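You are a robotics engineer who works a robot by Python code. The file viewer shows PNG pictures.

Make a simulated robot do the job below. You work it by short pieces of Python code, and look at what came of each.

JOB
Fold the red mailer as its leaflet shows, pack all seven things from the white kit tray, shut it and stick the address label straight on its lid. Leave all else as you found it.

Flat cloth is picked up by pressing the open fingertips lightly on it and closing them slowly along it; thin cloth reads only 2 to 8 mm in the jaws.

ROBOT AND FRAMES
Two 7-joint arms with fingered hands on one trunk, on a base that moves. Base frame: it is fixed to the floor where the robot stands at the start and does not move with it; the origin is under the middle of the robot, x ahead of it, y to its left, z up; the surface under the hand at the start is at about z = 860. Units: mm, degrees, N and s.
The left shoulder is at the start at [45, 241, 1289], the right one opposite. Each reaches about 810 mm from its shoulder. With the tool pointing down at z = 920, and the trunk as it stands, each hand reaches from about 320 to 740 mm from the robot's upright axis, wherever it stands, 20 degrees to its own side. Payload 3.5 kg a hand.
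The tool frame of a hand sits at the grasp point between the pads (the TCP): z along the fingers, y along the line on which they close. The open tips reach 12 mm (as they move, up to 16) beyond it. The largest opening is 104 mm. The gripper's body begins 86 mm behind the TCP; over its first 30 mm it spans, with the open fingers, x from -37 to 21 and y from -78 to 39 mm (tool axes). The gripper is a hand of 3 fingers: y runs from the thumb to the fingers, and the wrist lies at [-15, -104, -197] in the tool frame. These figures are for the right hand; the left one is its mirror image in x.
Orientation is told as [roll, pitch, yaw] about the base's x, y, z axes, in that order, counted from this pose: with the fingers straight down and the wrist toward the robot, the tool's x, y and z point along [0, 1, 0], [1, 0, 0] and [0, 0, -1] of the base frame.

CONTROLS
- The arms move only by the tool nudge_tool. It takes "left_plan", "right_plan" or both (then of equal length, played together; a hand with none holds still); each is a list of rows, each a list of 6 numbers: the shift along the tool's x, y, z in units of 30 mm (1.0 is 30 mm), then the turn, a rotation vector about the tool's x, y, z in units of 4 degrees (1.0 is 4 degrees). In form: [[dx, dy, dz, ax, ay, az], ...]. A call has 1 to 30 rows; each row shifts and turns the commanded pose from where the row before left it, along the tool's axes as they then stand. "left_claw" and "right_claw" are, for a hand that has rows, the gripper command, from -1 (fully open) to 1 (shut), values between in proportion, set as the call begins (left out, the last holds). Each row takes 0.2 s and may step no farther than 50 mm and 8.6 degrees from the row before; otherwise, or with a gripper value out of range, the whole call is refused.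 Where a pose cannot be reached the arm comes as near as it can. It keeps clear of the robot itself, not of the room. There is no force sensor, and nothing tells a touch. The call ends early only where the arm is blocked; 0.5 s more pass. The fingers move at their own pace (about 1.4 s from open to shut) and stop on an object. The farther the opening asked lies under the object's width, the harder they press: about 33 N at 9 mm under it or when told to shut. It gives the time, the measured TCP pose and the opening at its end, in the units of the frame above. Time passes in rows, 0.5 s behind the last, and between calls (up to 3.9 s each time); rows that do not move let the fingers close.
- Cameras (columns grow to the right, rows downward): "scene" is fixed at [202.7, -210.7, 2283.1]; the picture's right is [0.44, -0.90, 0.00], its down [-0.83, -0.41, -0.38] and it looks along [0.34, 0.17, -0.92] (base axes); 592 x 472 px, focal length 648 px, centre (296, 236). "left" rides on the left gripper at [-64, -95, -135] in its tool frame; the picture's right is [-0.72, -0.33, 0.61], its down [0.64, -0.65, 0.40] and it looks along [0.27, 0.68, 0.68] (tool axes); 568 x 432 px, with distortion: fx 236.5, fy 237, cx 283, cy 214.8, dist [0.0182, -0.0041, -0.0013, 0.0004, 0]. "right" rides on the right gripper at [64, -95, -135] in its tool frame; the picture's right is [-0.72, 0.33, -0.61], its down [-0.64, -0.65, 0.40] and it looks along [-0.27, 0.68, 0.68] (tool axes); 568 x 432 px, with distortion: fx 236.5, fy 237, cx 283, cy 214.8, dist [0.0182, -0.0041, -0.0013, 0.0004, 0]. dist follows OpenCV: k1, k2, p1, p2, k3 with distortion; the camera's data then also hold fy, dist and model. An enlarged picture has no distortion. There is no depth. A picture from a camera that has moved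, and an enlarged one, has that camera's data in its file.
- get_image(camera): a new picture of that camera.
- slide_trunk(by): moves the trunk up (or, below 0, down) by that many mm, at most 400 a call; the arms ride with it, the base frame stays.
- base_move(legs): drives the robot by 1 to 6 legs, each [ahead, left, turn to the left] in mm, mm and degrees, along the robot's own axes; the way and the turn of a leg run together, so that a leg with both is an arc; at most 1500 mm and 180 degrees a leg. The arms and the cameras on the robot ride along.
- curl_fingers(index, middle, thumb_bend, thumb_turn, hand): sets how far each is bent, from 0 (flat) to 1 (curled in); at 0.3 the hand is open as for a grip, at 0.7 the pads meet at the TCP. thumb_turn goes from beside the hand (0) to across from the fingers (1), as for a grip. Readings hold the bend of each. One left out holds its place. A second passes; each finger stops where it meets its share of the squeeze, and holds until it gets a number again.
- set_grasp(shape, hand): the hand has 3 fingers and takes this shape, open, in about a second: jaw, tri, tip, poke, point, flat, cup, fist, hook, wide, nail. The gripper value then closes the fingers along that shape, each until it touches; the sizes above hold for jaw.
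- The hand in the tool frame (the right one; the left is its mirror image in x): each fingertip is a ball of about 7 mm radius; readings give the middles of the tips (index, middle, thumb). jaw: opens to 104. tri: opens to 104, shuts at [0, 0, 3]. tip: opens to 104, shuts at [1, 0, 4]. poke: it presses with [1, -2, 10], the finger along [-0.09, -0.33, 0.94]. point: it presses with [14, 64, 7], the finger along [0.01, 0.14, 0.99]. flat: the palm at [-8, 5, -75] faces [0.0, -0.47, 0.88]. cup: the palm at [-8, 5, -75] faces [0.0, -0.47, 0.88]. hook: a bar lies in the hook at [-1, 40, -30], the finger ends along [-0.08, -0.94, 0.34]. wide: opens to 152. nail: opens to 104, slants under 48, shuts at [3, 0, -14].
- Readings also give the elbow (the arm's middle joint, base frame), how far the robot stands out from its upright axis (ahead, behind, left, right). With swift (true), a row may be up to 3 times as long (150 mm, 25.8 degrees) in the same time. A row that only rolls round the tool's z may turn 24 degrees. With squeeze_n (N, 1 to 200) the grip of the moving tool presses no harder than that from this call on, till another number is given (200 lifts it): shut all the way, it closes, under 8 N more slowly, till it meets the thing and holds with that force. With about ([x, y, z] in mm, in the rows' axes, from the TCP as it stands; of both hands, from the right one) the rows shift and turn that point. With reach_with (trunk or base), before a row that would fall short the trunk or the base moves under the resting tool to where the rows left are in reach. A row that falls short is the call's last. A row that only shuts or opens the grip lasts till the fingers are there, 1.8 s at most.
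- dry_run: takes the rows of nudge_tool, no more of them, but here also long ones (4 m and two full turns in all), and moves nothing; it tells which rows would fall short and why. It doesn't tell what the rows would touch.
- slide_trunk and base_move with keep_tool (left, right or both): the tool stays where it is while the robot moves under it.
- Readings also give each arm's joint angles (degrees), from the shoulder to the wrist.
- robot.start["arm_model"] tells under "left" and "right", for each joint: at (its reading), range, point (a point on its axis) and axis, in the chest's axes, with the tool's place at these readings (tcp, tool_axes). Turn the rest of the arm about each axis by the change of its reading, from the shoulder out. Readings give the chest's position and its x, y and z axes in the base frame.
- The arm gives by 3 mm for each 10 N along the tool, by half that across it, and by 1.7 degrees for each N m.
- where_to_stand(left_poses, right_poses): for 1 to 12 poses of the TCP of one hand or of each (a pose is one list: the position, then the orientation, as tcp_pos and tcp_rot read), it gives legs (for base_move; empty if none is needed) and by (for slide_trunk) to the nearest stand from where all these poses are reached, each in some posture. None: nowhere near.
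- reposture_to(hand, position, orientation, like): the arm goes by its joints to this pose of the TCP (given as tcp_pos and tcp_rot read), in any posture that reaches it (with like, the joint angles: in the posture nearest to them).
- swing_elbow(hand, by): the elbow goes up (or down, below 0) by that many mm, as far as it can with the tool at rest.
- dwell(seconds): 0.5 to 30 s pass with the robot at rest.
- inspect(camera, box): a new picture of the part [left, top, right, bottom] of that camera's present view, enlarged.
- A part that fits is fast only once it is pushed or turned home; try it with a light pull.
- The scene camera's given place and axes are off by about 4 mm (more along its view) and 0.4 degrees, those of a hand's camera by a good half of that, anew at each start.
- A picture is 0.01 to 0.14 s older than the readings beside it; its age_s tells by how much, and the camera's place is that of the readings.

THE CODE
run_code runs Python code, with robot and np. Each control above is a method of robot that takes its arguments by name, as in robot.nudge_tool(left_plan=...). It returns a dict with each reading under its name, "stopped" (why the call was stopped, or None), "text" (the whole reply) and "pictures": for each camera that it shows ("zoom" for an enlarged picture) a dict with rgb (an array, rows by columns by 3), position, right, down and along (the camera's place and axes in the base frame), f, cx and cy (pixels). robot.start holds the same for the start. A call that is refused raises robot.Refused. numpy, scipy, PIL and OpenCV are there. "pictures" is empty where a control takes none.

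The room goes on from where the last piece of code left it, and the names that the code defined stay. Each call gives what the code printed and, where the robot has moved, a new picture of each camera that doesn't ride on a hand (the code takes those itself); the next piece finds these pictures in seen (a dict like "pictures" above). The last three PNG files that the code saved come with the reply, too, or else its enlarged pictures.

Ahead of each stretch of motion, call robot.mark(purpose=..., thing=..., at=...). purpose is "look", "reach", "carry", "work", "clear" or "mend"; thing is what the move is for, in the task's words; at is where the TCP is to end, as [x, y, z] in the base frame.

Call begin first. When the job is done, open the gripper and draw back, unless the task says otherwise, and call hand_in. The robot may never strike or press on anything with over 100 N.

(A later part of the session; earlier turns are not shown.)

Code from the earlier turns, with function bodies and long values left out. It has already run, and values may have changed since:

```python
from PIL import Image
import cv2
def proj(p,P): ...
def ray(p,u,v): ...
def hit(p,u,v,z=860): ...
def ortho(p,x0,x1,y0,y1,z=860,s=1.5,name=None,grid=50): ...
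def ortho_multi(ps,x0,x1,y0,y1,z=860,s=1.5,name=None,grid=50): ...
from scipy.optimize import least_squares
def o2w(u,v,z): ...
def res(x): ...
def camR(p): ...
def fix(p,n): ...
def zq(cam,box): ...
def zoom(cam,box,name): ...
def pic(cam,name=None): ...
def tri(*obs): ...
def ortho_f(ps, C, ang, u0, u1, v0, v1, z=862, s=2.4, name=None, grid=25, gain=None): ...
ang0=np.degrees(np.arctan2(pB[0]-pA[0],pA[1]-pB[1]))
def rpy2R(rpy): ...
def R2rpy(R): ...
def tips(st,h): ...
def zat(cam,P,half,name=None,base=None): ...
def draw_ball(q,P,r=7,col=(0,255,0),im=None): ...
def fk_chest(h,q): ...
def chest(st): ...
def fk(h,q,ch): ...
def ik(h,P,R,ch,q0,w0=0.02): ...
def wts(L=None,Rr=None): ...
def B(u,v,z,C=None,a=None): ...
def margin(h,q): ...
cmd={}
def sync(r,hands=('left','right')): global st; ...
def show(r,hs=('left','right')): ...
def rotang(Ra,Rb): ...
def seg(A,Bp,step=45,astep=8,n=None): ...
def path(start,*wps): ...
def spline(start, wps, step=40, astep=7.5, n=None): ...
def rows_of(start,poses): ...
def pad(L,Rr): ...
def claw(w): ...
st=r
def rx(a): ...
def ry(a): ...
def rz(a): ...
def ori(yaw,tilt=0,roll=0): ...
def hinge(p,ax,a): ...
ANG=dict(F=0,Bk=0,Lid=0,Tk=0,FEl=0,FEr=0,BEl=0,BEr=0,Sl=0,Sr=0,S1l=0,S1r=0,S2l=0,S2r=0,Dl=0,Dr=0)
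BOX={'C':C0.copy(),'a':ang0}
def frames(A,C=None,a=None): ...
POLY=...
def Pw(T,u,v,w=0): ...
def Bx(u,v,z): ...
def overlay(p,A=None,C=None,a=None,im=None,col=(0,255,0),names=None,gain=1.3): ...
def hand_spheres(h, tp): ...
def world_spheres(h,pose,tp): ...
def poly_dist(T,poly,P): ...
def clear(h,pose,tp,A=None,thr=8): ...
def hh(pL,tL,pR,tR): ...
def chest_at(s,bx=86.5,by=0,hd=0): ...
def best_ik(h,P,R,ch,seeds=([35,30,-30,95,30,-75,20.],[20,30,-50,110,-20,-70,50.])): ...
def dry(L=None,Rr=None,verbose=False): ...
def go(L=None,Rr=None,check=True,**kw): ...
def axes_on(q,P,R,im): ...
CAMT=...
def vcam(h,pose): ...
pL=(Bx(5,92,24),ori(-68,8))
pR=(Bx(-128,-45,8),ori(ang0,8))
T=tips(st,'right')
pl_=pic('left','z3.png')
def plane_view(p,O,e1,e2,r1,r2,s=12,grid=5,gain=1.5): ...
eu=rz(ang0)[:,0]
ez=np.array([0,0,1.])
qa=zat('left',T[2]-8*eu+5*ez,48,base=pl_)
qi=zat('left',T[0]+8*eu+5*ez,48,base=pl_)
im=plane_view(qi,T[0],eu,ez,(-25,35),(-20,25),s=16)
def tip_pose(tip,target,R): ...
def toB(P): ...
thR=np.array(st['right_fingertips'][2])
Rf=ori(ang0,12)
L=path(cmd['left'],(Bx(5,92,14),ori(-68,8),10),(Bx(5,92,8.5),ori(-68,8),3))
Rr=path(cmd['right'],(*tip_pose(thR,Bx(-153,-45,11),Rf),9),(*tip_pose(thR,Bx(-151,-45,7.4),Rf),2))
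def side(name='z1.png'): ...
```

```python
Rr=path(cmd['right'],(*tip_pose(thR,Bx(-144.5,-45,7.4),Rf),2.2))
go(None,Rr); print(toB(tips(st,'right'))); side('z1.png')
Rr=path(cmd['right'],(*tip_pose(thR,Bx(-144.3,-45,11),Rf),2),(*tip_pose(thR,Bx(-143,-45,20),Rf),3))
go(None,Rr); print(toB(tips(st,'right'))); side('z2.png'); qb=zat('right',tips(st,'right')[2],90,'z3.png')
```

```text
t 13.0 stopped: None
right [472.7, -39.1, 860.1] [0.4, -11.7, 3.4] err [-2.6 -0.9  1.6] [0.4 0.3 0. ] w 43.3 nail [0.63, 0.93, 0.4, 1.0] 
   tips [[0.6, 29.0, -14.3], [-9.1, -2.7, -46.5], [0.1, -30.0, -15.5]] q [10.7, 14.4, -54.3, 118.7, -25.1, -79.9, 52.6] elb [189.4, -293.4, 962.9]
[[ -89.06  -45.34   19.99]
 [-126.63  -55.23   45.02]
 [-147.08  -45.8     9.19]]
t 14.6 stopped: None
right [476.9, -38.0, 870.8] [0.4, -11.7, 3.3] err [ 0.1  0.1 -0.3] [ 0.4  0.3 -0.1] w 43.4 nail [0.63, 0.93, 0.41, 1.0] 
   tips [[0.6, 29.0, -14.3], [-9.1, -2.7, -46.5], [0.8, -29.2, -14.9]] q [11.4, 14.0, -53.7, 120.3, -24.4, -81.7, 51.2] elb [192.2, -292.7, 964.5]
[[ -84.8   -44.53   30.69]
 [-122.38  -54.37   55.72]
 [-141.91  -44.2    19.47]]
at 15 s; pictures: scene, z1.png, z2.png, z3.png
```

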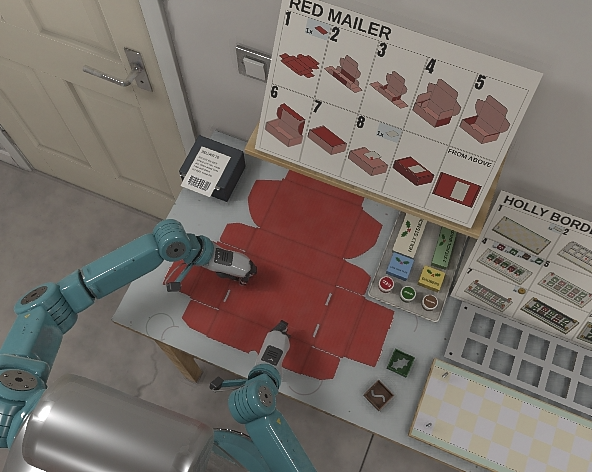

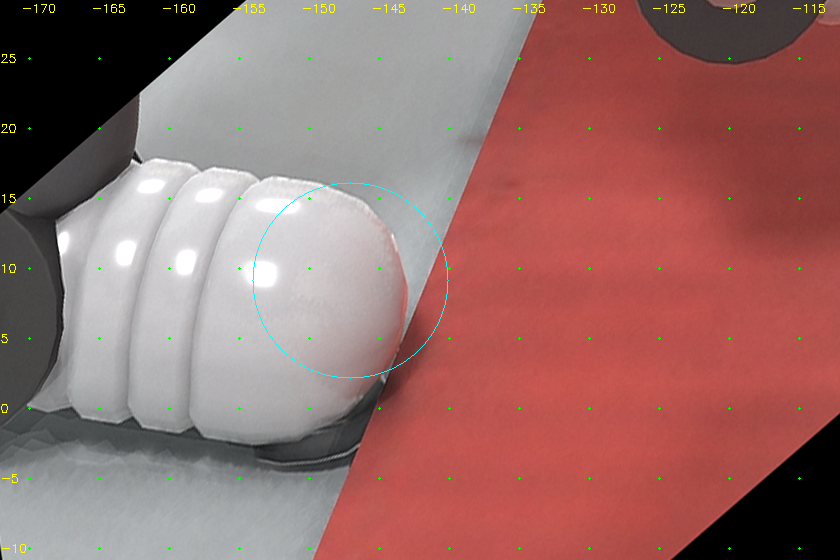

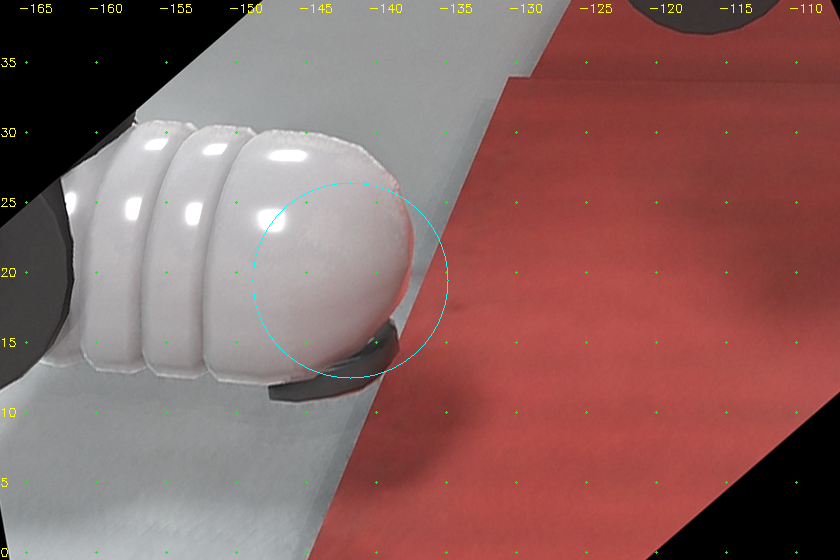

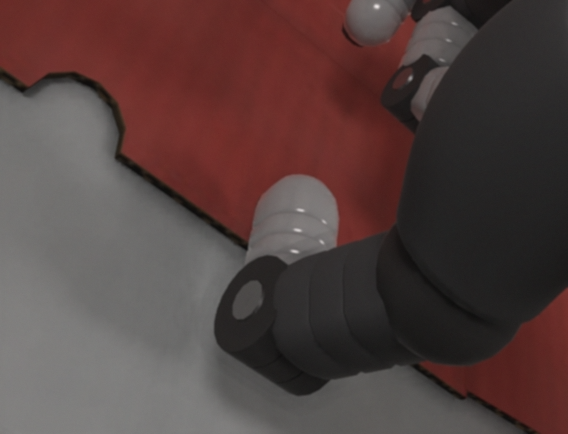

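```python
def save(im,name,k=1): Image.fromarray(cv2.resize(im,None,fx=k,fy=k,interpolation=cv2.INTER_CUBIC) if k!=1 else im).save(name)
qL=zq('left',[330,0,568,180]); qR=zq('right',[60,130,400,390])
for q,n in((qL,'z1.png'),(qR,'z2.png')):
    im=overlay(q); im=overlay(q,dict(ANG,F=10),im=im,col=(0,255,255),names=['F','FEl','FEr']); save(im,n,2)
```

```text
at 15 s; pictures: z1.png, z2.png
```

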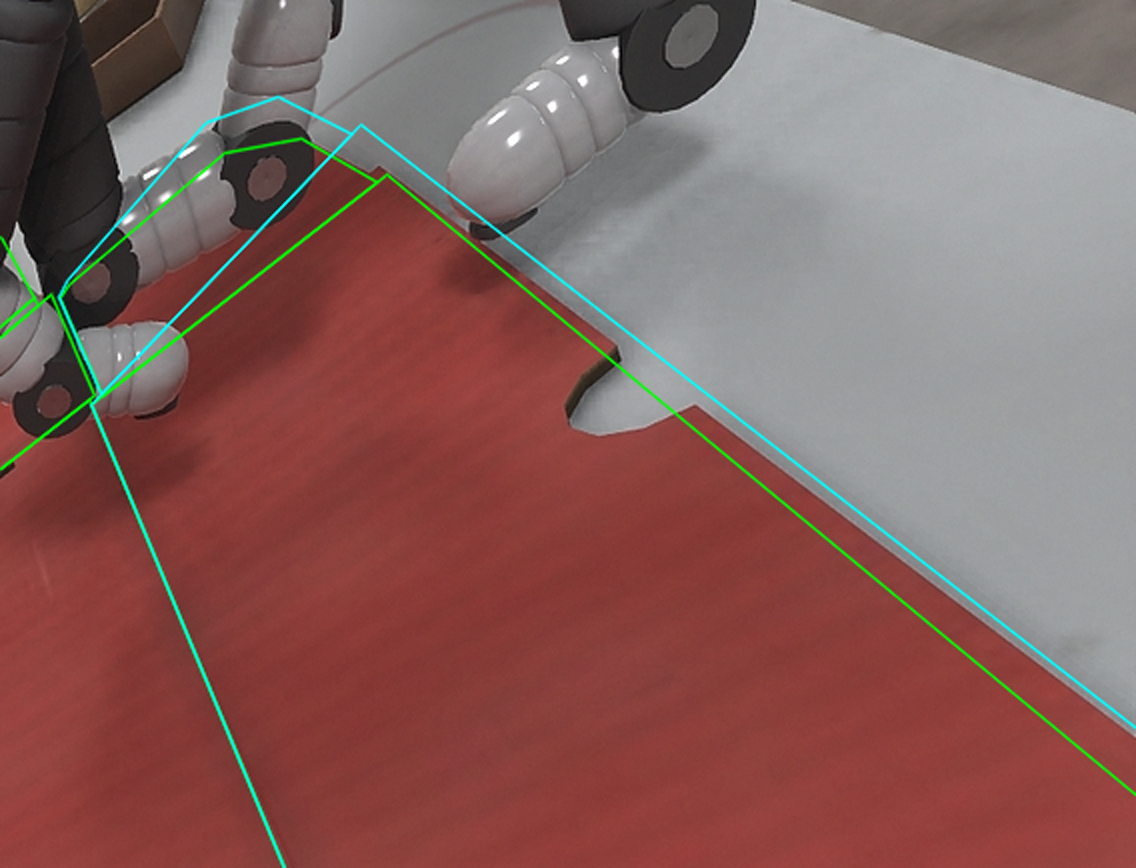

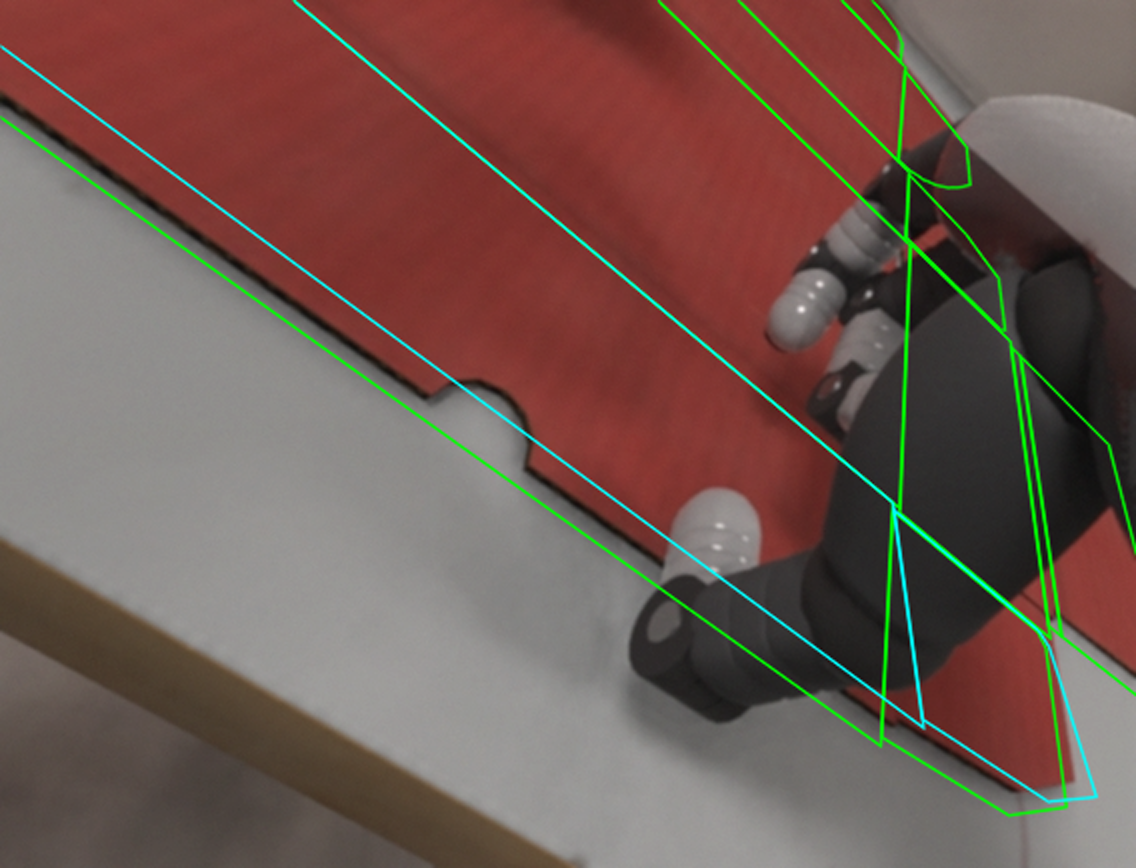

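```python
def redmask(rgb):
    f=cv2.GaussianBlur(rgb.astype(np.float32),(0,0),0.8); return ((f[...,0]>1.45*f[...,1])&(f[...,0]>1.45*f[...,2])&(f[...,0]>35)).astype(np.uint8)
def robot_mask(p,grow=6):
    h,w=p['rgb'].shape[:2]; m=np.zeros((h,w),np.uint8); ch=chest(st)
    for hd in ('left','right'):
        pose=(np.array(st[hd+'_tcp_pos']),rpy2R(st[hd+'_tcp_rot'])); P,rr,n=world_spheres(hd,pose,st[hd+'_fingertips'])
        pts=fk(hd,st[hd+'_joint angles'],ch)[2]
        ex=[pts[5]+(pts[3]-pts[5])*t for t in np.linspace(0,1,8)]
        for c_,r_,nn in list(zip(P,rr,n))+[(e,48,'arm') for e in ex]:
            d=c_-p['position']; dist=np.linalg.norm(d); r2=r_+grow*(0.4 if r_<15 else 1)
            if dist<r2*1.05: continue
            d=d/dist; e1=np.cross(d,[0.01,0,1.]); e1/=np.linalg.norm(e1); e2=np.cross(d,e1); sa=r2/dist
            dirs=np.array([d*np.sqrt(1-sa*sa)+sa*(np.cos(t)*e1+np.sin(t)*e2) for t in np.linspace(0,2*np.pi,24)])
            dirs=dirs[dirs@p['along']>0.15]
            if len(dirs)<3: continue
            q=dict(p); q.pop('dist',None)
            cv2.fillConvexPoly(m,cv2.convexHull(np.clip(proj(q,p['position']+100*dirs),-2e4,2e4).astype(np.int32)),1)
    return m
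def contour_pts(p,n=250):
    m=redmask(p['rgb']); m=cv2.morphologyEx(m,cv2.MORPH_OPEN,np.ones((3,3),np.uint8)); rm=robot_mask(p); h,w=m.shape
    cs,_=cv2.findContours(m,cv2.RETR_LIST,cv2.CHAIN_APPROX_NONE); cs=[c[:,0] for c in cs if len(c)>150]
    if not cs: return np.zeros((0,2))
    pts=np.concatenate(cs); k=(pts[:,0]>3)&(pts[:,0]<w-4)&(pts[:,1]>3)&(pts[:,1]<h-4)&(rm[pts[:,1],pts[:,0]]==0); pts=pts[k]
    return pts[::max(1,len(pts)//n)].astype(float)
def model_edges(A,C,a,dz=0):
    T=frames(A,C,a); E=[]
    for n,poly in POLY.items():
        P=np.array([Pw(T[n],*q,0.6) for q in poly]); E+=[(P[i],P[(i+1)%len(P)]) for i in range(len(P))]
    E=np.array(E); E[...,2]+=dz; return E
def fit(pics,free=(),pose=True,scale=2.0,apply=True,A0=None,prior=60,pp=15,name=None):
    A0=dict(ANG if A0 is None else A0); D=[]
    for p in pics:
        c=contour_pts(p)
        if len(c): D.append((p['position'],np.array([ray(p,u,v) for u,v in c])))
    def unpack(x):
        A=dict(A0)
        for k,v in zip(free,x[3:]): A[k]=A0[k]+v
        return A,BOX['C']+x[:2]*pose,BOX['a']+x[2]*pose/3
    def res(x):
        E=model_edges(*unpack(x)); out=[]
        for o,d in D:
            a_=E[:,0]-o; e=E[:,1]-E[:,0]
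            ad=d@a_.T; ed=d@e.T; ae=(a_*e).sum(1); ee=(e*e).sum(1); aa=(a_*a_).sum(1)
            t=np.clip(-(ae-ad*ed)/np.maximum(ee-ed*ed,1e-6),0,1)
            d2=aa+2*t*ae+t*t*ee-(ad+t*ed)**2; out.append(np.sqrt(np.maximum(d2.min(1),1e-6)))
        return np.concatenate(out+[x[:3]/pp,x[3:]/prior])
    x=np.zeros(3+len(free))
    for sc in (scale*2.5,scale,scale/2): s=least_squares(res,x,loss='cauchy',f_scale=sc,diff_step=None,x_scale=1.0,max_nfev=25); x=s.x
    A,C,a=unpack(x); print('fit C',C.round(1),'a',round(a,2),{k:round(A[k],1) for k in free},'med',np.median(np.abs(s.fun)).round(2),'in',(np.abs(s.fun)<2).mean().round(2))
    if apply: ANG.update(A); BOX['C']=C; BOX['a']=a
    return A,C,a
def views():
    return [zq('scene',[150,160,420,390]),pic('left'),pic('right')]
V=views(); fit(V+[qL,qR],['F'])
for q,n in zip((V[0],qL,qR),('z1.png','z2.png','z3.png')): save(overlay(q),n,2)
```

```text
fit C [585.  14.] a 4.67 {'F': np.float64(4.1)} med 0.56 in 0.78
at 15 s; pictures: z1.png, z2.png, z3.png
```

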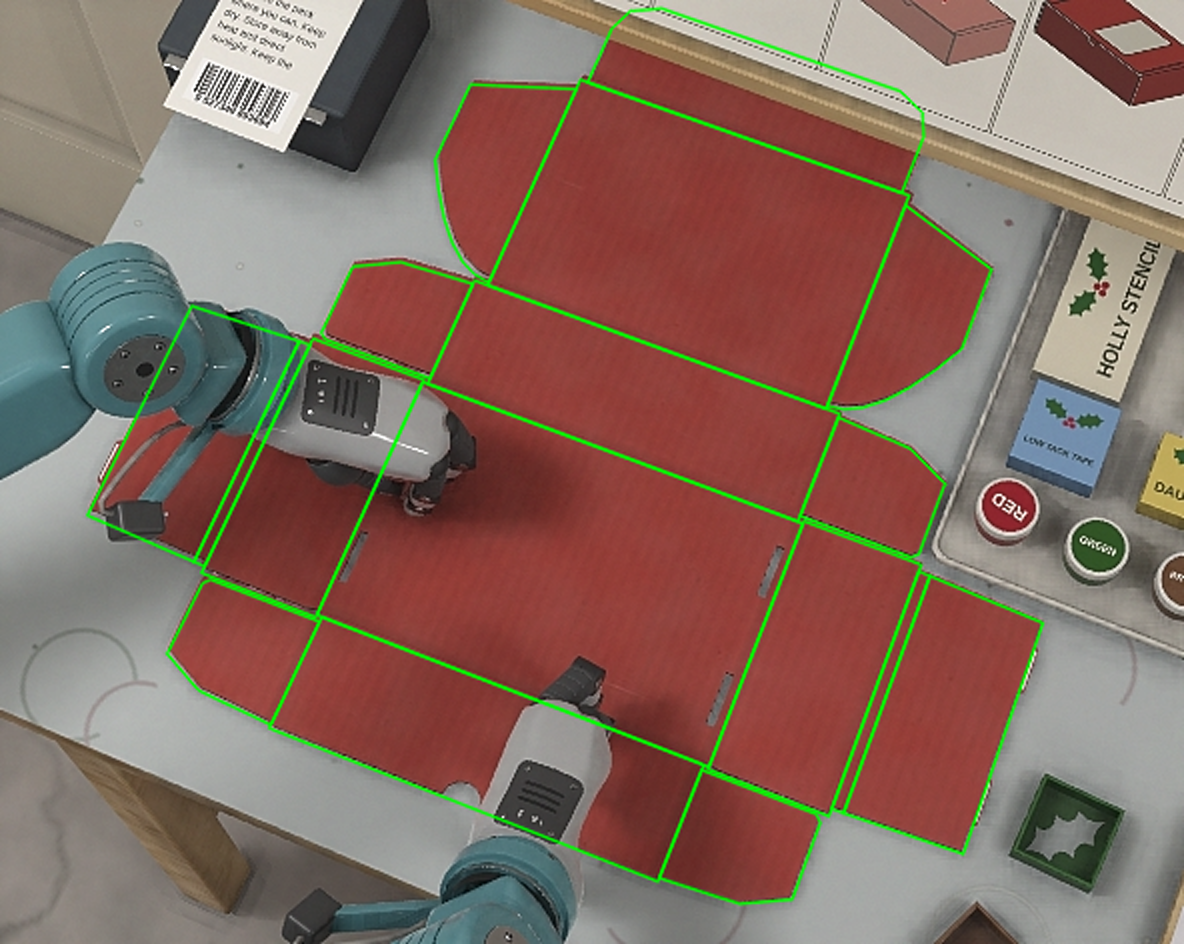

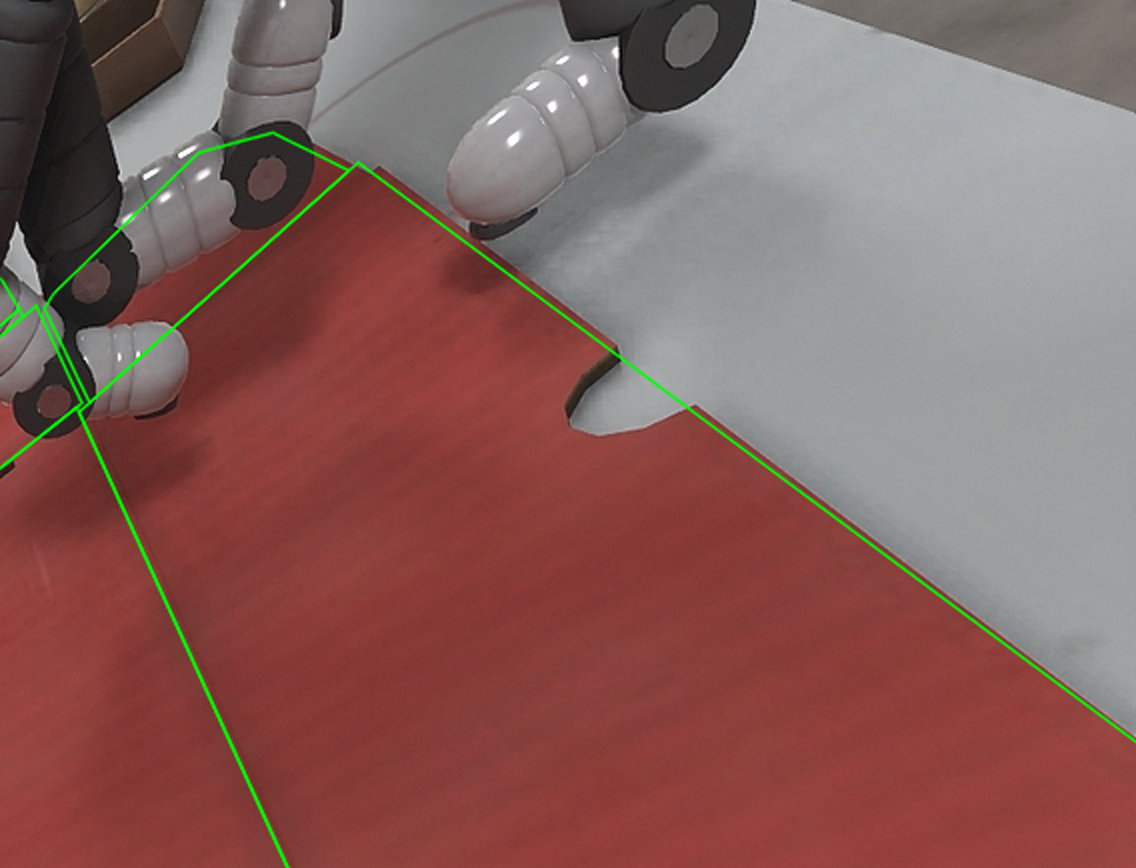

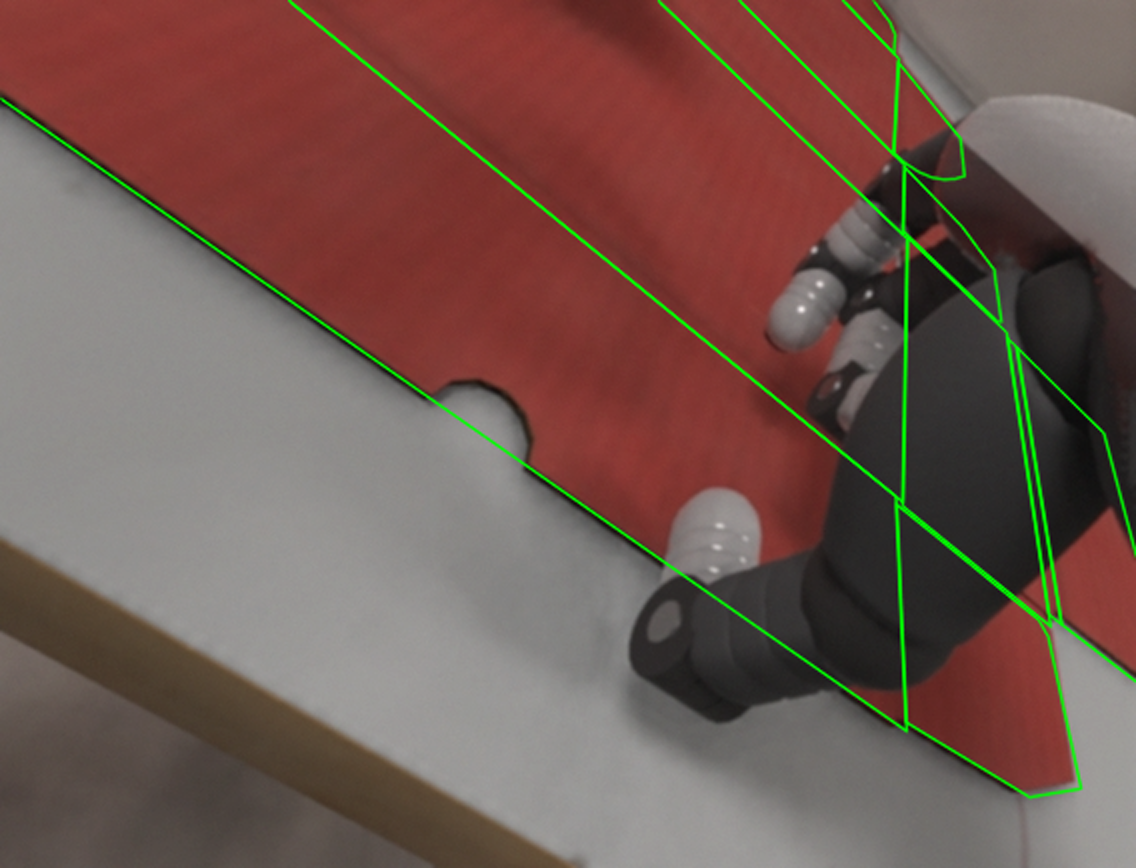

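```python
for oL,oR in (((618,346),(529,463)),((696,405),(428,395)),((379,167),(893,718))):
    P,e=tri((qL,oL[0]/2,oL[1]/2),(qR,oR[0]/2,oR[1]/2)); print(toB(P),e)
zat('right',Bx(-143,0,2),45,'z1.png'); zat('left',Bx(-143,113,2),45,'z2.png'); zat('right',Bx(-143,113,2),45,'z3.png');
```

```text
[-143.45   -8.49    5.05] [1.9, 1.9]
[-143.4    13.17    4.67] [1.7, 1.7]
[-143.94 -106.43    6.16] [1.4, 1.4]
at 15 s; pictures: z1.png, z2.png, z3.png
```

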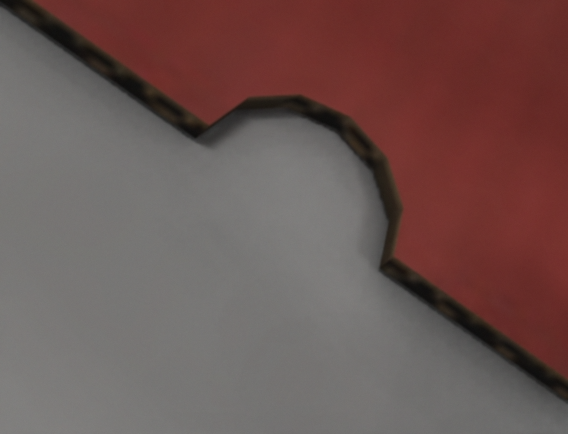

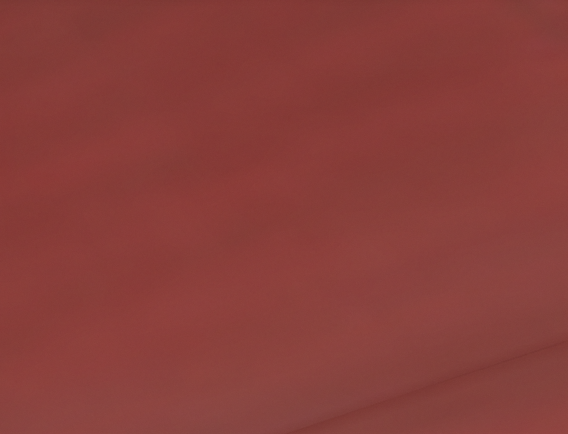

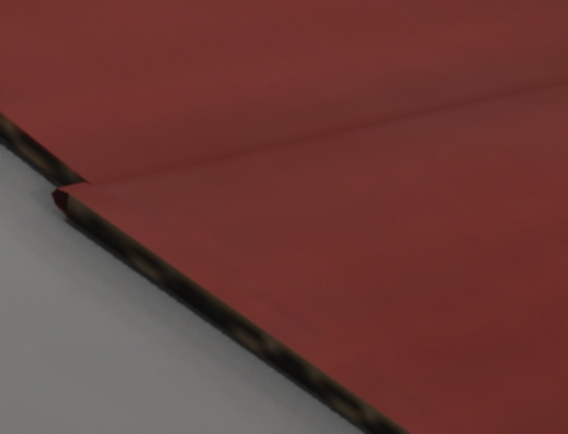

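```python
ANG['F']=0
robot.mark(purpose='mend',thing='red mailer, hold it at two points',at=list(Bx(12,32,8)))
aB=BOX['a']; eu=rz(aB)[:,0]; ev=rz(aB)[:,1]; Rf=ori(aB,13); RL=ori(aB-88,0.7)
L=spline(cmd['left'],[(Bx(5,88,24),ori(-70,7)),(Bx(11,45,28),ori(aB-84,2)),(Bx(12,32,20),RL)],step=25); L+=path(L[-1],(Bx(12,32,6.5),RL,4))
Rr=spline(cmd['right'],[tip_pose(thR,Bx(-154,-45,16),Rf),tip_pose(thR,Bx(-154,-45,10),Rf)],n=len(L)-2); Rr+=path(Rr[-1],(*tip_pose(thR,Bx(-152,-45,7),Rf),2))
print(hh(L[-1],[[-6,51,3.6],[11,52,4],[0,-52,3]],Rr[-1],st['right_fingertips']))
go(L,Rr,lc=claw(90)); print(toB(tips(st,'right')),toB(tips(st,'left')))
side('z1.png'); pic('left','z2.png');
```

```text
(58, 'finger', 'finger')
t 16.5 stopped: None
left [595.2, 46.4, 873.6] [0.4, -1.1, -83.5] err [ 0.9 -0.5  7.1] [-0.4 -0.4 -0.2] w 89.6 jaw [0.35, 0.36, 0.36, 0.98] 
   tips [[-6.0, 51.7, 3.9], [11.3, 50.4, 4.0], [-1.0, -52.6, 3.1]] q [51.1, 17.8, -51.2, 72.6, 72.2, -67.8, -50.0] elb [364.5, 311.9, 1069.3]
right [467.5, -39.9, 860.1] [0.4, -13.0, 4.6] err [-2.3  0.8  1.5] [0.4 0.  0. ] w 43.7 nail [0.63, 0.93, 0.4, 1.0] 
   tips [[0.6, 29.0, -14.3], [-9.1, -2.7, -46.5], [1.0, -30.3, -15.0]] q [9.4, 15.8, -54.8, 120.0, -26.5, -78.0, 52.8] elb [183.8, -299.3, 967.7]
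[[ -96.43  -43.68   20.56]
 [-134.56  -53.56   44.74]
 [-154.37  -43.22    7.91]] [[  8.51 -20.46  10.65]
 [ 25.76 -18.61  10.65]
 [ 10.17  83.94   9.48]]
at 17 s; pictures: scene, z1.png, z2.png
```

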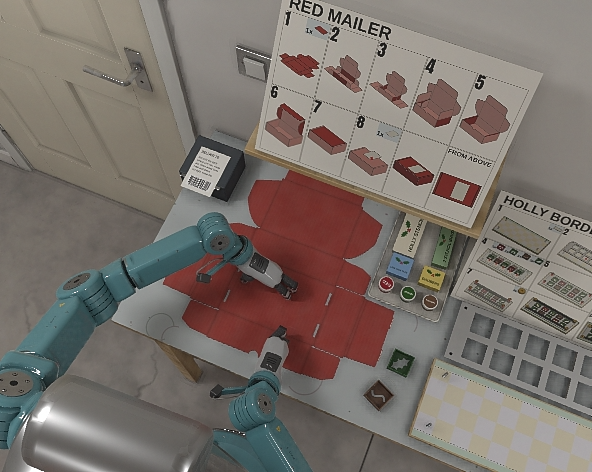

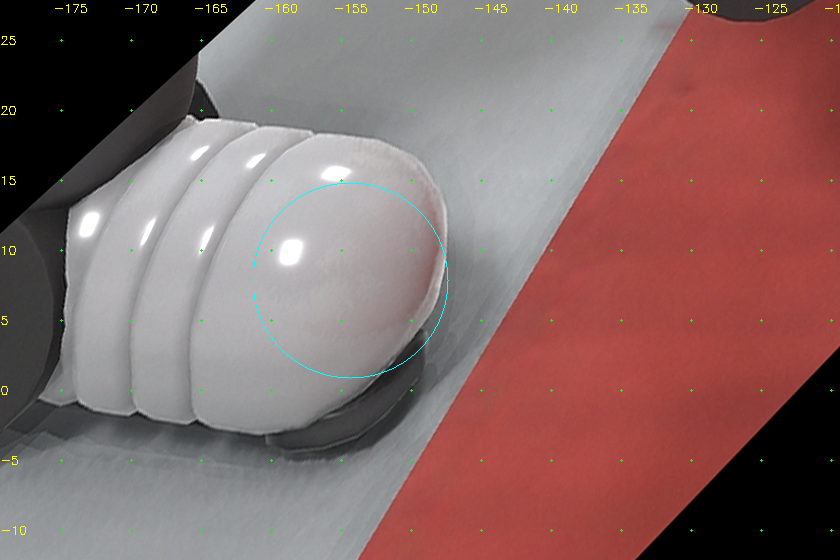

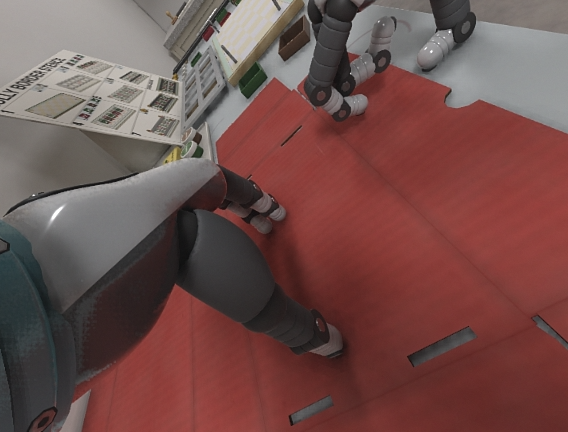

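```python
robot.mark(purpose='work',thing='red mailer, front wall',at=list(tip_pose(thR,Bx(-143,-45,20),Rf)[0]))
Rr=path(cmd['right'],(*tip_pose(thR,Bx(-144.5,-45,6.8),Rf),2.5))
go(None,Rr); print(toB(tips(st,'right')),st['left_tcp_pos']); side('z1.png')
Rr=path(cmd['right'],(*tip_pose(thR,Bx(-144.3,-45,11),Rf),2.2),(*tip_pose(thR,Bx(-143,-45,20),Rf),3))
go(None,Rr); print(toB(tips(st,'right')),st['left_tcp_pos']); side('z2.png'); qb=zat('right',tips(st,'right')[2],90,'z3.png')
```

```text
t 17.8 stopped: None
right [472.7, -39.0, 860.3] [0.2, -12.8, 4.6] err [-4.5  1.1  1.9] [ 0.2  0.2 -0. ] w 44.6 nail [0.63, 0.93, 0.39, 1.0] 
   tips [[0.6, 29.0, -14.3], [-9.1, -2.7, -46.5], [1.4, -31.5, -14.9]] q [10.2, 15.4, -54.2, 119.1, -25.5, -78.0, 52.2] elb [186.5, -297.5, 965.8]
[[ -91.11  -43.16   20.67]
 [-129.16  -52.93   45.02]
 [-150.24  -42.29    7.86]] [594.2, 47.3, 874.0]
t 19.6 stopped: None
right [474.0, -39.4, 869.4] [0.2, -12.7, 4.7] err [-4.7  0.5 -2.2] [0.2 0.3 0.1] w 43.7 nail [0.63, 0.93, 0.4, 1.0] 
   tips [[0.6, 29.0, -14.3], [-9.1, -2.7, -46.5], [0.8, -29.4, -14.8]] q [10.6, 15.0, -53.9, 120.6, -25.0, -79.7, 51.0] elb [187.8, -297.3, 965.7]
[[ -89.81  -43.62   29.73]
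 [-127.8   -53.45   54.14]
 [-146.89  -43.45   17.38]] [594.3, 47.2, 873.0]
at 20 s; pictures: scene, z1.png, z2.png, z3.png
```

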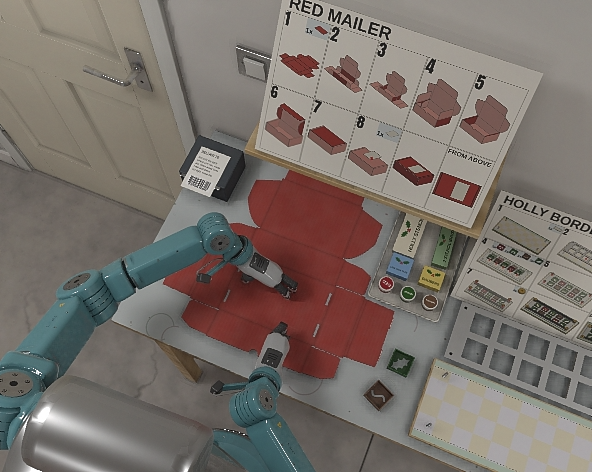

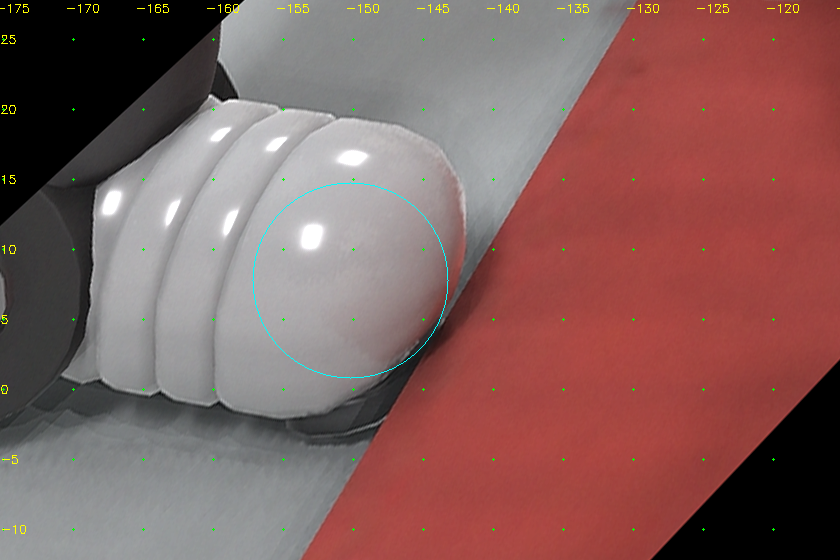

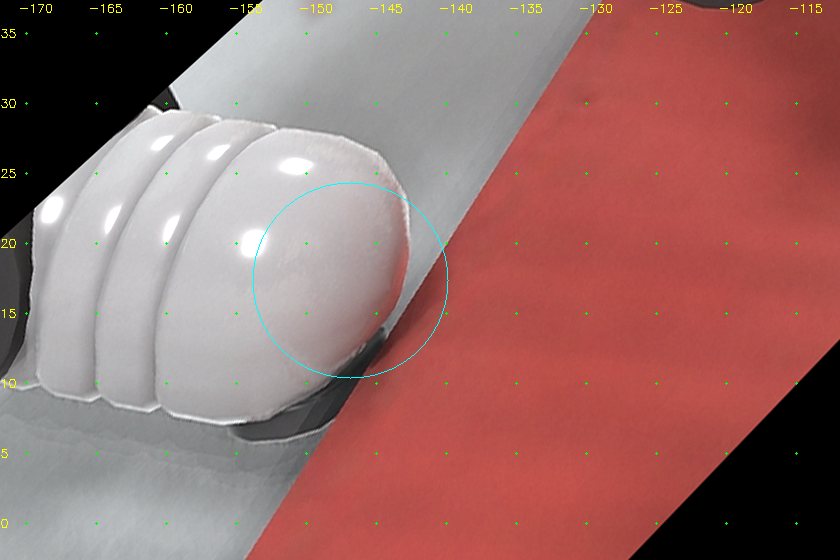

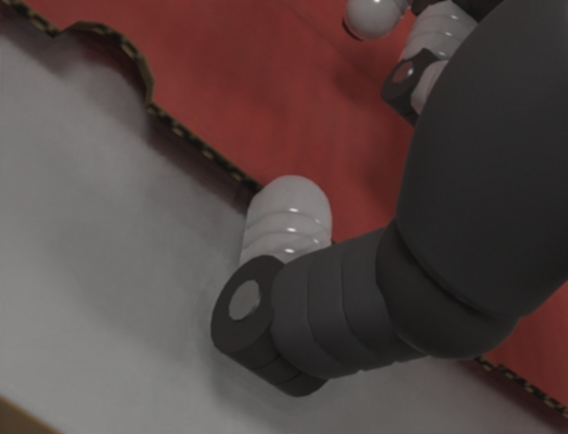

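```python
cN=thR+Rf.T@(5*eu-7*ez)
def fpt(al,rad,v=-45,off=0):  # point on the front wall; off = outside of it
    a=np.radians(al); return Bx(-74.3-rad*np.cos(a)-off*np.sin(a),v,1.1+rad*np.sin(a)-off*np.cos(a))
print(toB(cmd['right'][0]+Rf@cN))
Rr=[tip_pose(cN,fpt(al,np.interp(al,[10,60],[64.5,66])),Rf) for al in np.arange(15,61,5)]
robot.mark(purpose='work',thing='red mailer, front wall',at=list(Rr[-1][0]))
go(None,Rr); side('z1.png'); V=views(); fit(V,['F'],A0=dict(ANG,F=58))
Rr=path(cmd['right'],(*tip_pose(cN,fpt(56,74),Rf),5),(*tip_pose(cN,fpt(45,84),Rf),9))
go(None,Rr); V=views(); fit(V,['F'],A0=dict(ANG,F=40)); save(overlay(V[1]),'z2.png',1.6); save(overlay(V[2]),'z3.png',1.6)
```

```text
[-138.  -45.   13.]
t 22.0 stopped: None
right [507.0, -36.9, 917.1] [0.3, -13.1, 4.5] err [-2.3  0.5  0.2] [ 0.3 -0.1 -0.1] w 43.3 nail [0.63, 0.93, 0.4, 1.0] 
   tips [[0.6, 29.0, -14.3], [-9.1, -2.7, -46.5], [0.8, -29.4, -14.8]] q [17.8, 11.8, -50.6, 122.1, -18.8, -86.3, 45.8] elb [225.8, -279.0, 973.7]
fit C [586.   14.4] a 4.5 {'F': np.float64(59.1)} med 2.41 in 0.49
t 23.5 stopped: None
right [482.3, -38.6, 919.7] [0.3, -13.1, 4.5] err [-1.6  0.2  0.6] [ 0.3 -0.1 -0.1] w 43.3 nail [0.63, 0.93, 0.4, 1.0] 
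   tips [[0.6, 29.0, -14.3], [-9.1, -2.7, -46.5], [0.8, -29.4, -14.8]] q [14.8, 12.7, -52.3, 126.4, -21.8, -88.4, 46.0] elb [209.6, -283.0, 967.2]
fit C [586.2  15.2] a 4.35 {'F': np.float64(1.8)} med 0.75 in 0.76
at 24 s; pictures: scene, z1.png, z2.png, z3.png
```

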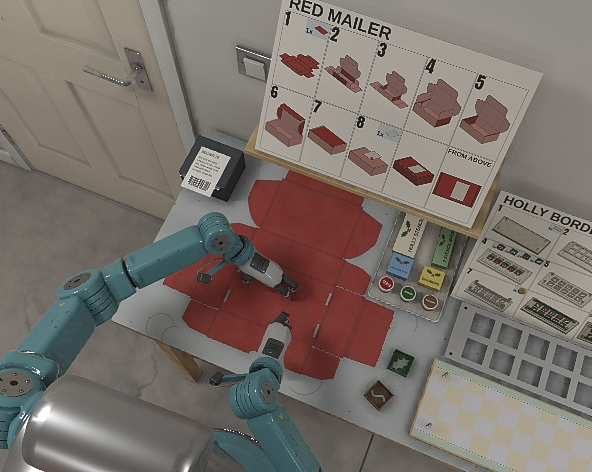

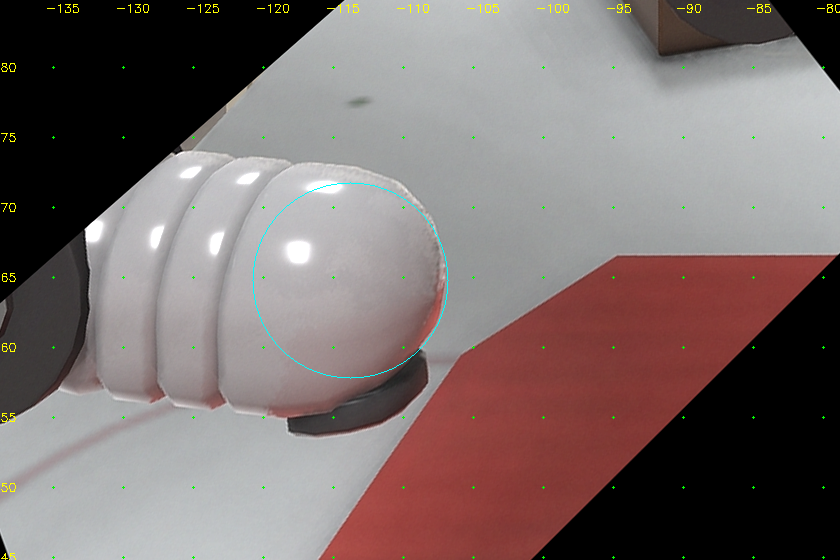

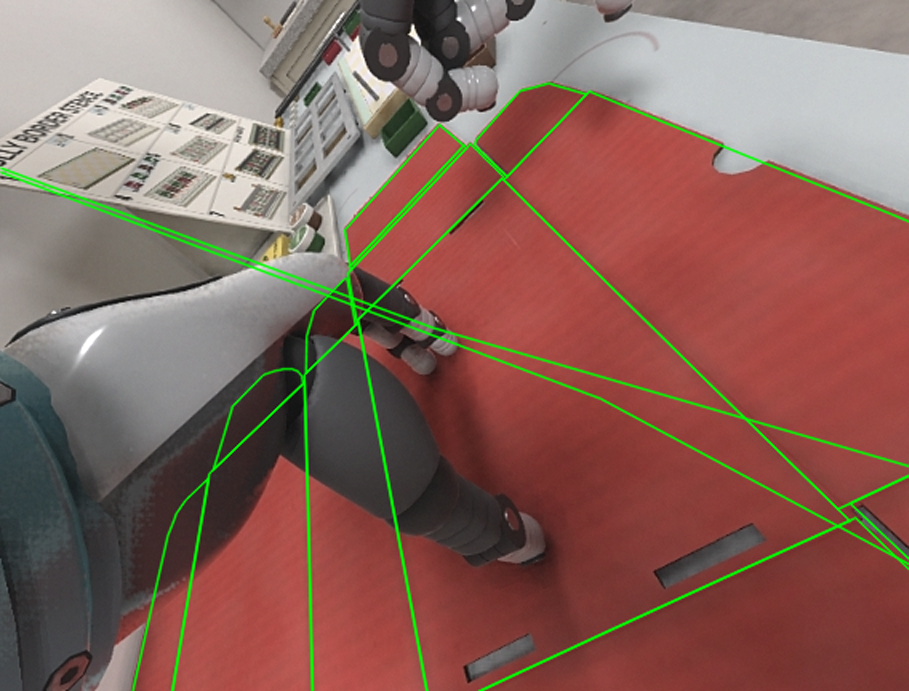

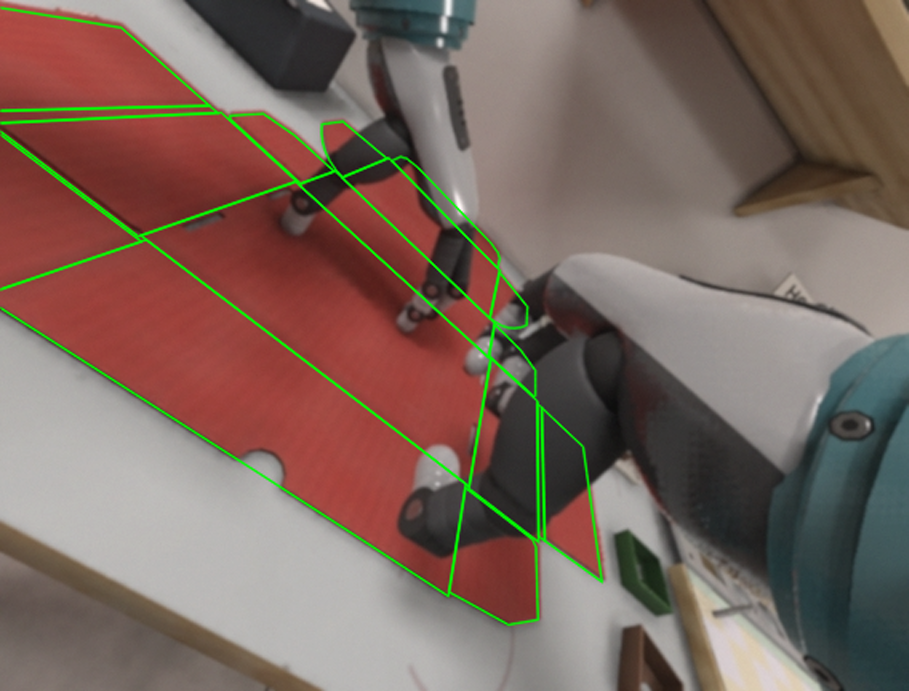

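```python
ANG['F']=0; aB=BOX['a']; eu=rz(aB)[:,0]; ev=rz(aB)[:,1]; Rf=ori(aB,13)
robot.mark(purpose='mend',thing='red mailer, front wall',at=list(tip_pose(cN,fpt(22,61.5),ori(aB,30))[0]))
Rr=spline(cmd['right'],[tip_pose(thR,Bx(-152,-45,35),Rf),tip_pose(thR,Bx(-154,-45,12),Rf)],step=22)
Rr+=path(Rr[-1],(*tip_pose(thR,Bx(-151,-45,6.8),Rf),3.5),(*tip_pose(thR,Bx(-141.5,-45,6.8),Rf),3.3))
Rr+=[tip_pose(cN,fpt(al,61.5),ori(aB,np.interp(al,[2,12,22],[13,23,30]))) for al in (1.5,4,7,10,14,18,22)]
go(None,Rr); print(toB(tips(st,'right')),st['left_tcp_pos']); side('z1.png'); qb=zat('right',tips(st,'right')[2],120,'z2.png')
V=views(); fit(V,['F'],A0=dict(ANG,F=18))
```

```text
t 27.0 stopped: None
right [476.0, -35.3, 892.6] [0.4, -29.4, 4.3] err [-9.5  2.4  1.7] [0.3 0.6 0.1] w 43.4 nail [0.63, 0.93, 0.43, 1.0] 
   tips [[0.6, 29.0, -14.3], [-9.1, -2.7, -46.5], [2.0, -27.9, -15.3]] q [6.7, 18.4, -59.7, 120.9, -45.9, -69.7, 62.4] elb [163.8, -313.1, 965.4]
[[ -95.47  -41.55   59.3 ]
 [-138.87  -51.44   71.73]
 [-145.53  -40.11   32.25]] [595.1, 46.1, 873.5]
fit C [584.7  16.5] a 4.2 {'F': np.float64(25.3)} med 1.65 in 0.56
at 27 s; pictures: scene, z1.png, z2.png
```

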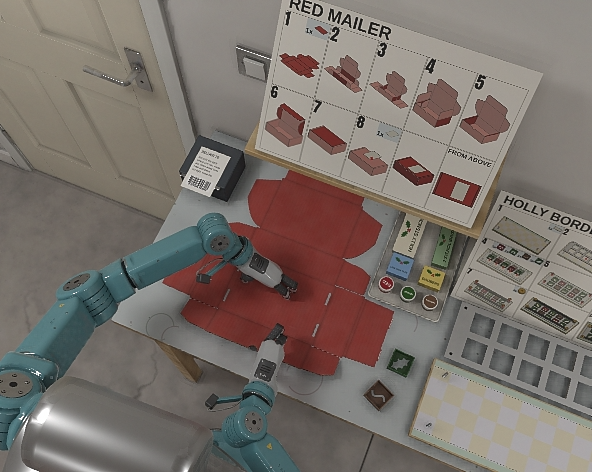

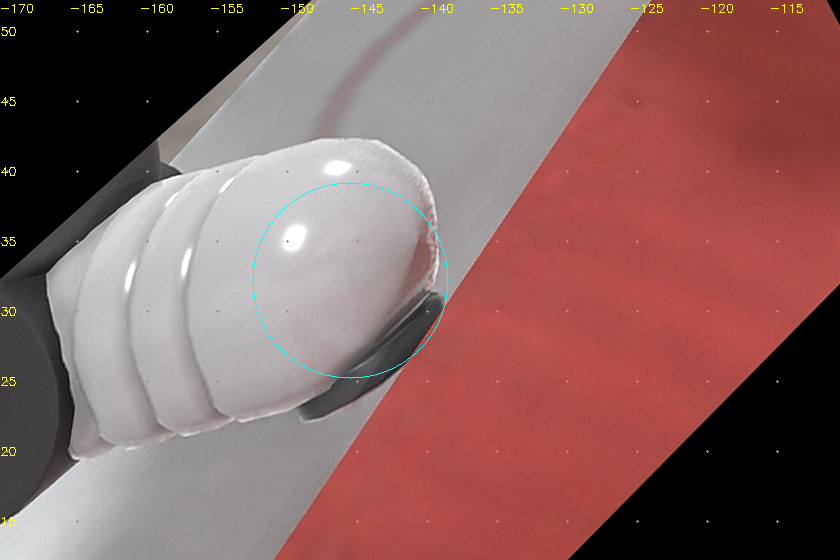

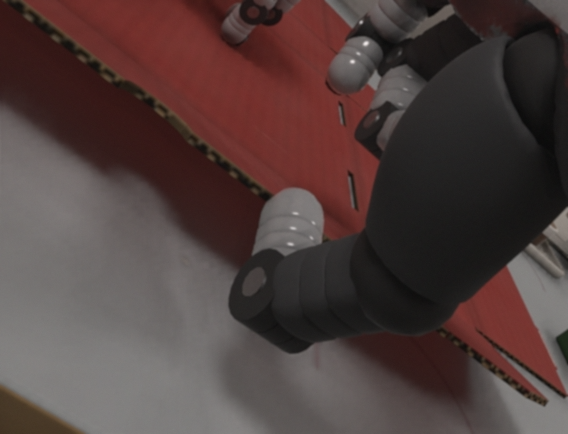

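```python
BOX['C']=np.array([585.5,15.5])
for al,rad,yw,tl in [(60,64,0,30),(90,63,0,30),(110,58,0,30),(120,55,0,30),(130,55,0,30),(120,55,0,45),(120,55,-15,40)]:
    p=tip_pose(cN,fpt(al,rad),ori(aB+yw,tl)); print(al,hh(cmd['left'],st['left_fingertips'],p,st['right_fingertips']),'|',clear('right',p,st['right_fingertips'],dict(ANG,F=al),thr=4),'|',clear('left',cmd['left'],st['left_fingertips'],dict(ANG,F=al),thr=4))
Rr=[tip_pose(cN,fpt(al,np.interp(al,[22,35],[61.5,63])),ori(aB,30)) for al in np.arange(27,76,6)]
robot.mark(purpose='work',thing='red mailer, front wall',at=list(Rr[-1][0]))
go(None,Rr); print(toB(tips(st,'right')),st['left_tcp_pos']); pic('left','z1.png'); pic('right','z2.png')
V=views(); fit(V,['F'],A0=dict(ANG,F=75))
```

```text
60 (55, 'finger', 'finger') | F-tipT:-4.3 | base-tipI:-5.6 base-tipM:-4.3 base-tipT:-5.6 table-tipI:-4.0 table-tipM:-2.7 table-tipT:-4.0
90 (38, 'finger', 'tipI') | F-tipT:-2.8 | base-tipI:-5.6 base-tipM:-4.3 base-tipT:-5.6 table-tipI:-4.0 table-tipM:-2.7 table-tipT:-4.0
110 (22, 'finger', 'tipI') | F-tipT:-1.0 | base-tipI:-5.6 base-tipM:-4.3 base-tipT:-5.6 table-tipI:-4.0 table-tipM:-2.7 table-tipT:-4.0
120 (15, 'finger', 'tipI') | F-tipT:-0.3 | base-tipI:-5.6 base-tipM:-4.3 base-tipT:-5.6 table-tipI:-4.0 table-tipM:-2.7 table-tipT:-4.0
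130 (11, 'finger', 'tipI') | F-tipT:0.1 | base-tipI:-5.6 base-tipM:-4.3 base-tipT:-5.6 table-tipI:-4.0 table-tipM:-2.7 table-tipT:-4.0
120 (25, 'finger', 'tipI') | F-tipT:0.1 | base-tipI:-5.6 base-tipM:-4.3 base-tipT:-5.6 table-tipI:-4.0 table-tipM:-2.7 table-tipT:-4.0
120 (29, 'finger', 'tipI') | F-tipT:-0.6 | base-tipI:-5.6 base-tipM:-4.3 base-tipT:-5.6 table-tipI:-4.0 table-tipM:-2.7 table-tipT:-4.0
t 29.3 stopped: None
right [522.3, -34.1, 932.8] [0.5, -29.9, 4.2] err [-3. -0.  4.] [0.4 0.1 0.1] w 43.7 nail [0.63, 0.93, 0.41, 1.0] 
   tips [[0.6, 29.0, -14.3], [-9.1, -2.7, -46.5], [1.2, -28.5, -14.2]] q [13.7, 14.9, -55.1, 121.6, -37.3, -72.6, 54.6] elb [201.4, -292.2, 967.0]
[[-48.65 -44.36  99.66]
 [-92.14 -54.35 111.69]
 [-98.45 -43.77  70.91]] [595.5, 46.0, 873.5]
fit C [587.6  16.3] a 4.01 {'F': np.float64(72.3)} med 1.11 in 0.74
at 29 s; pictures: scene, z1.png, z2.png
```

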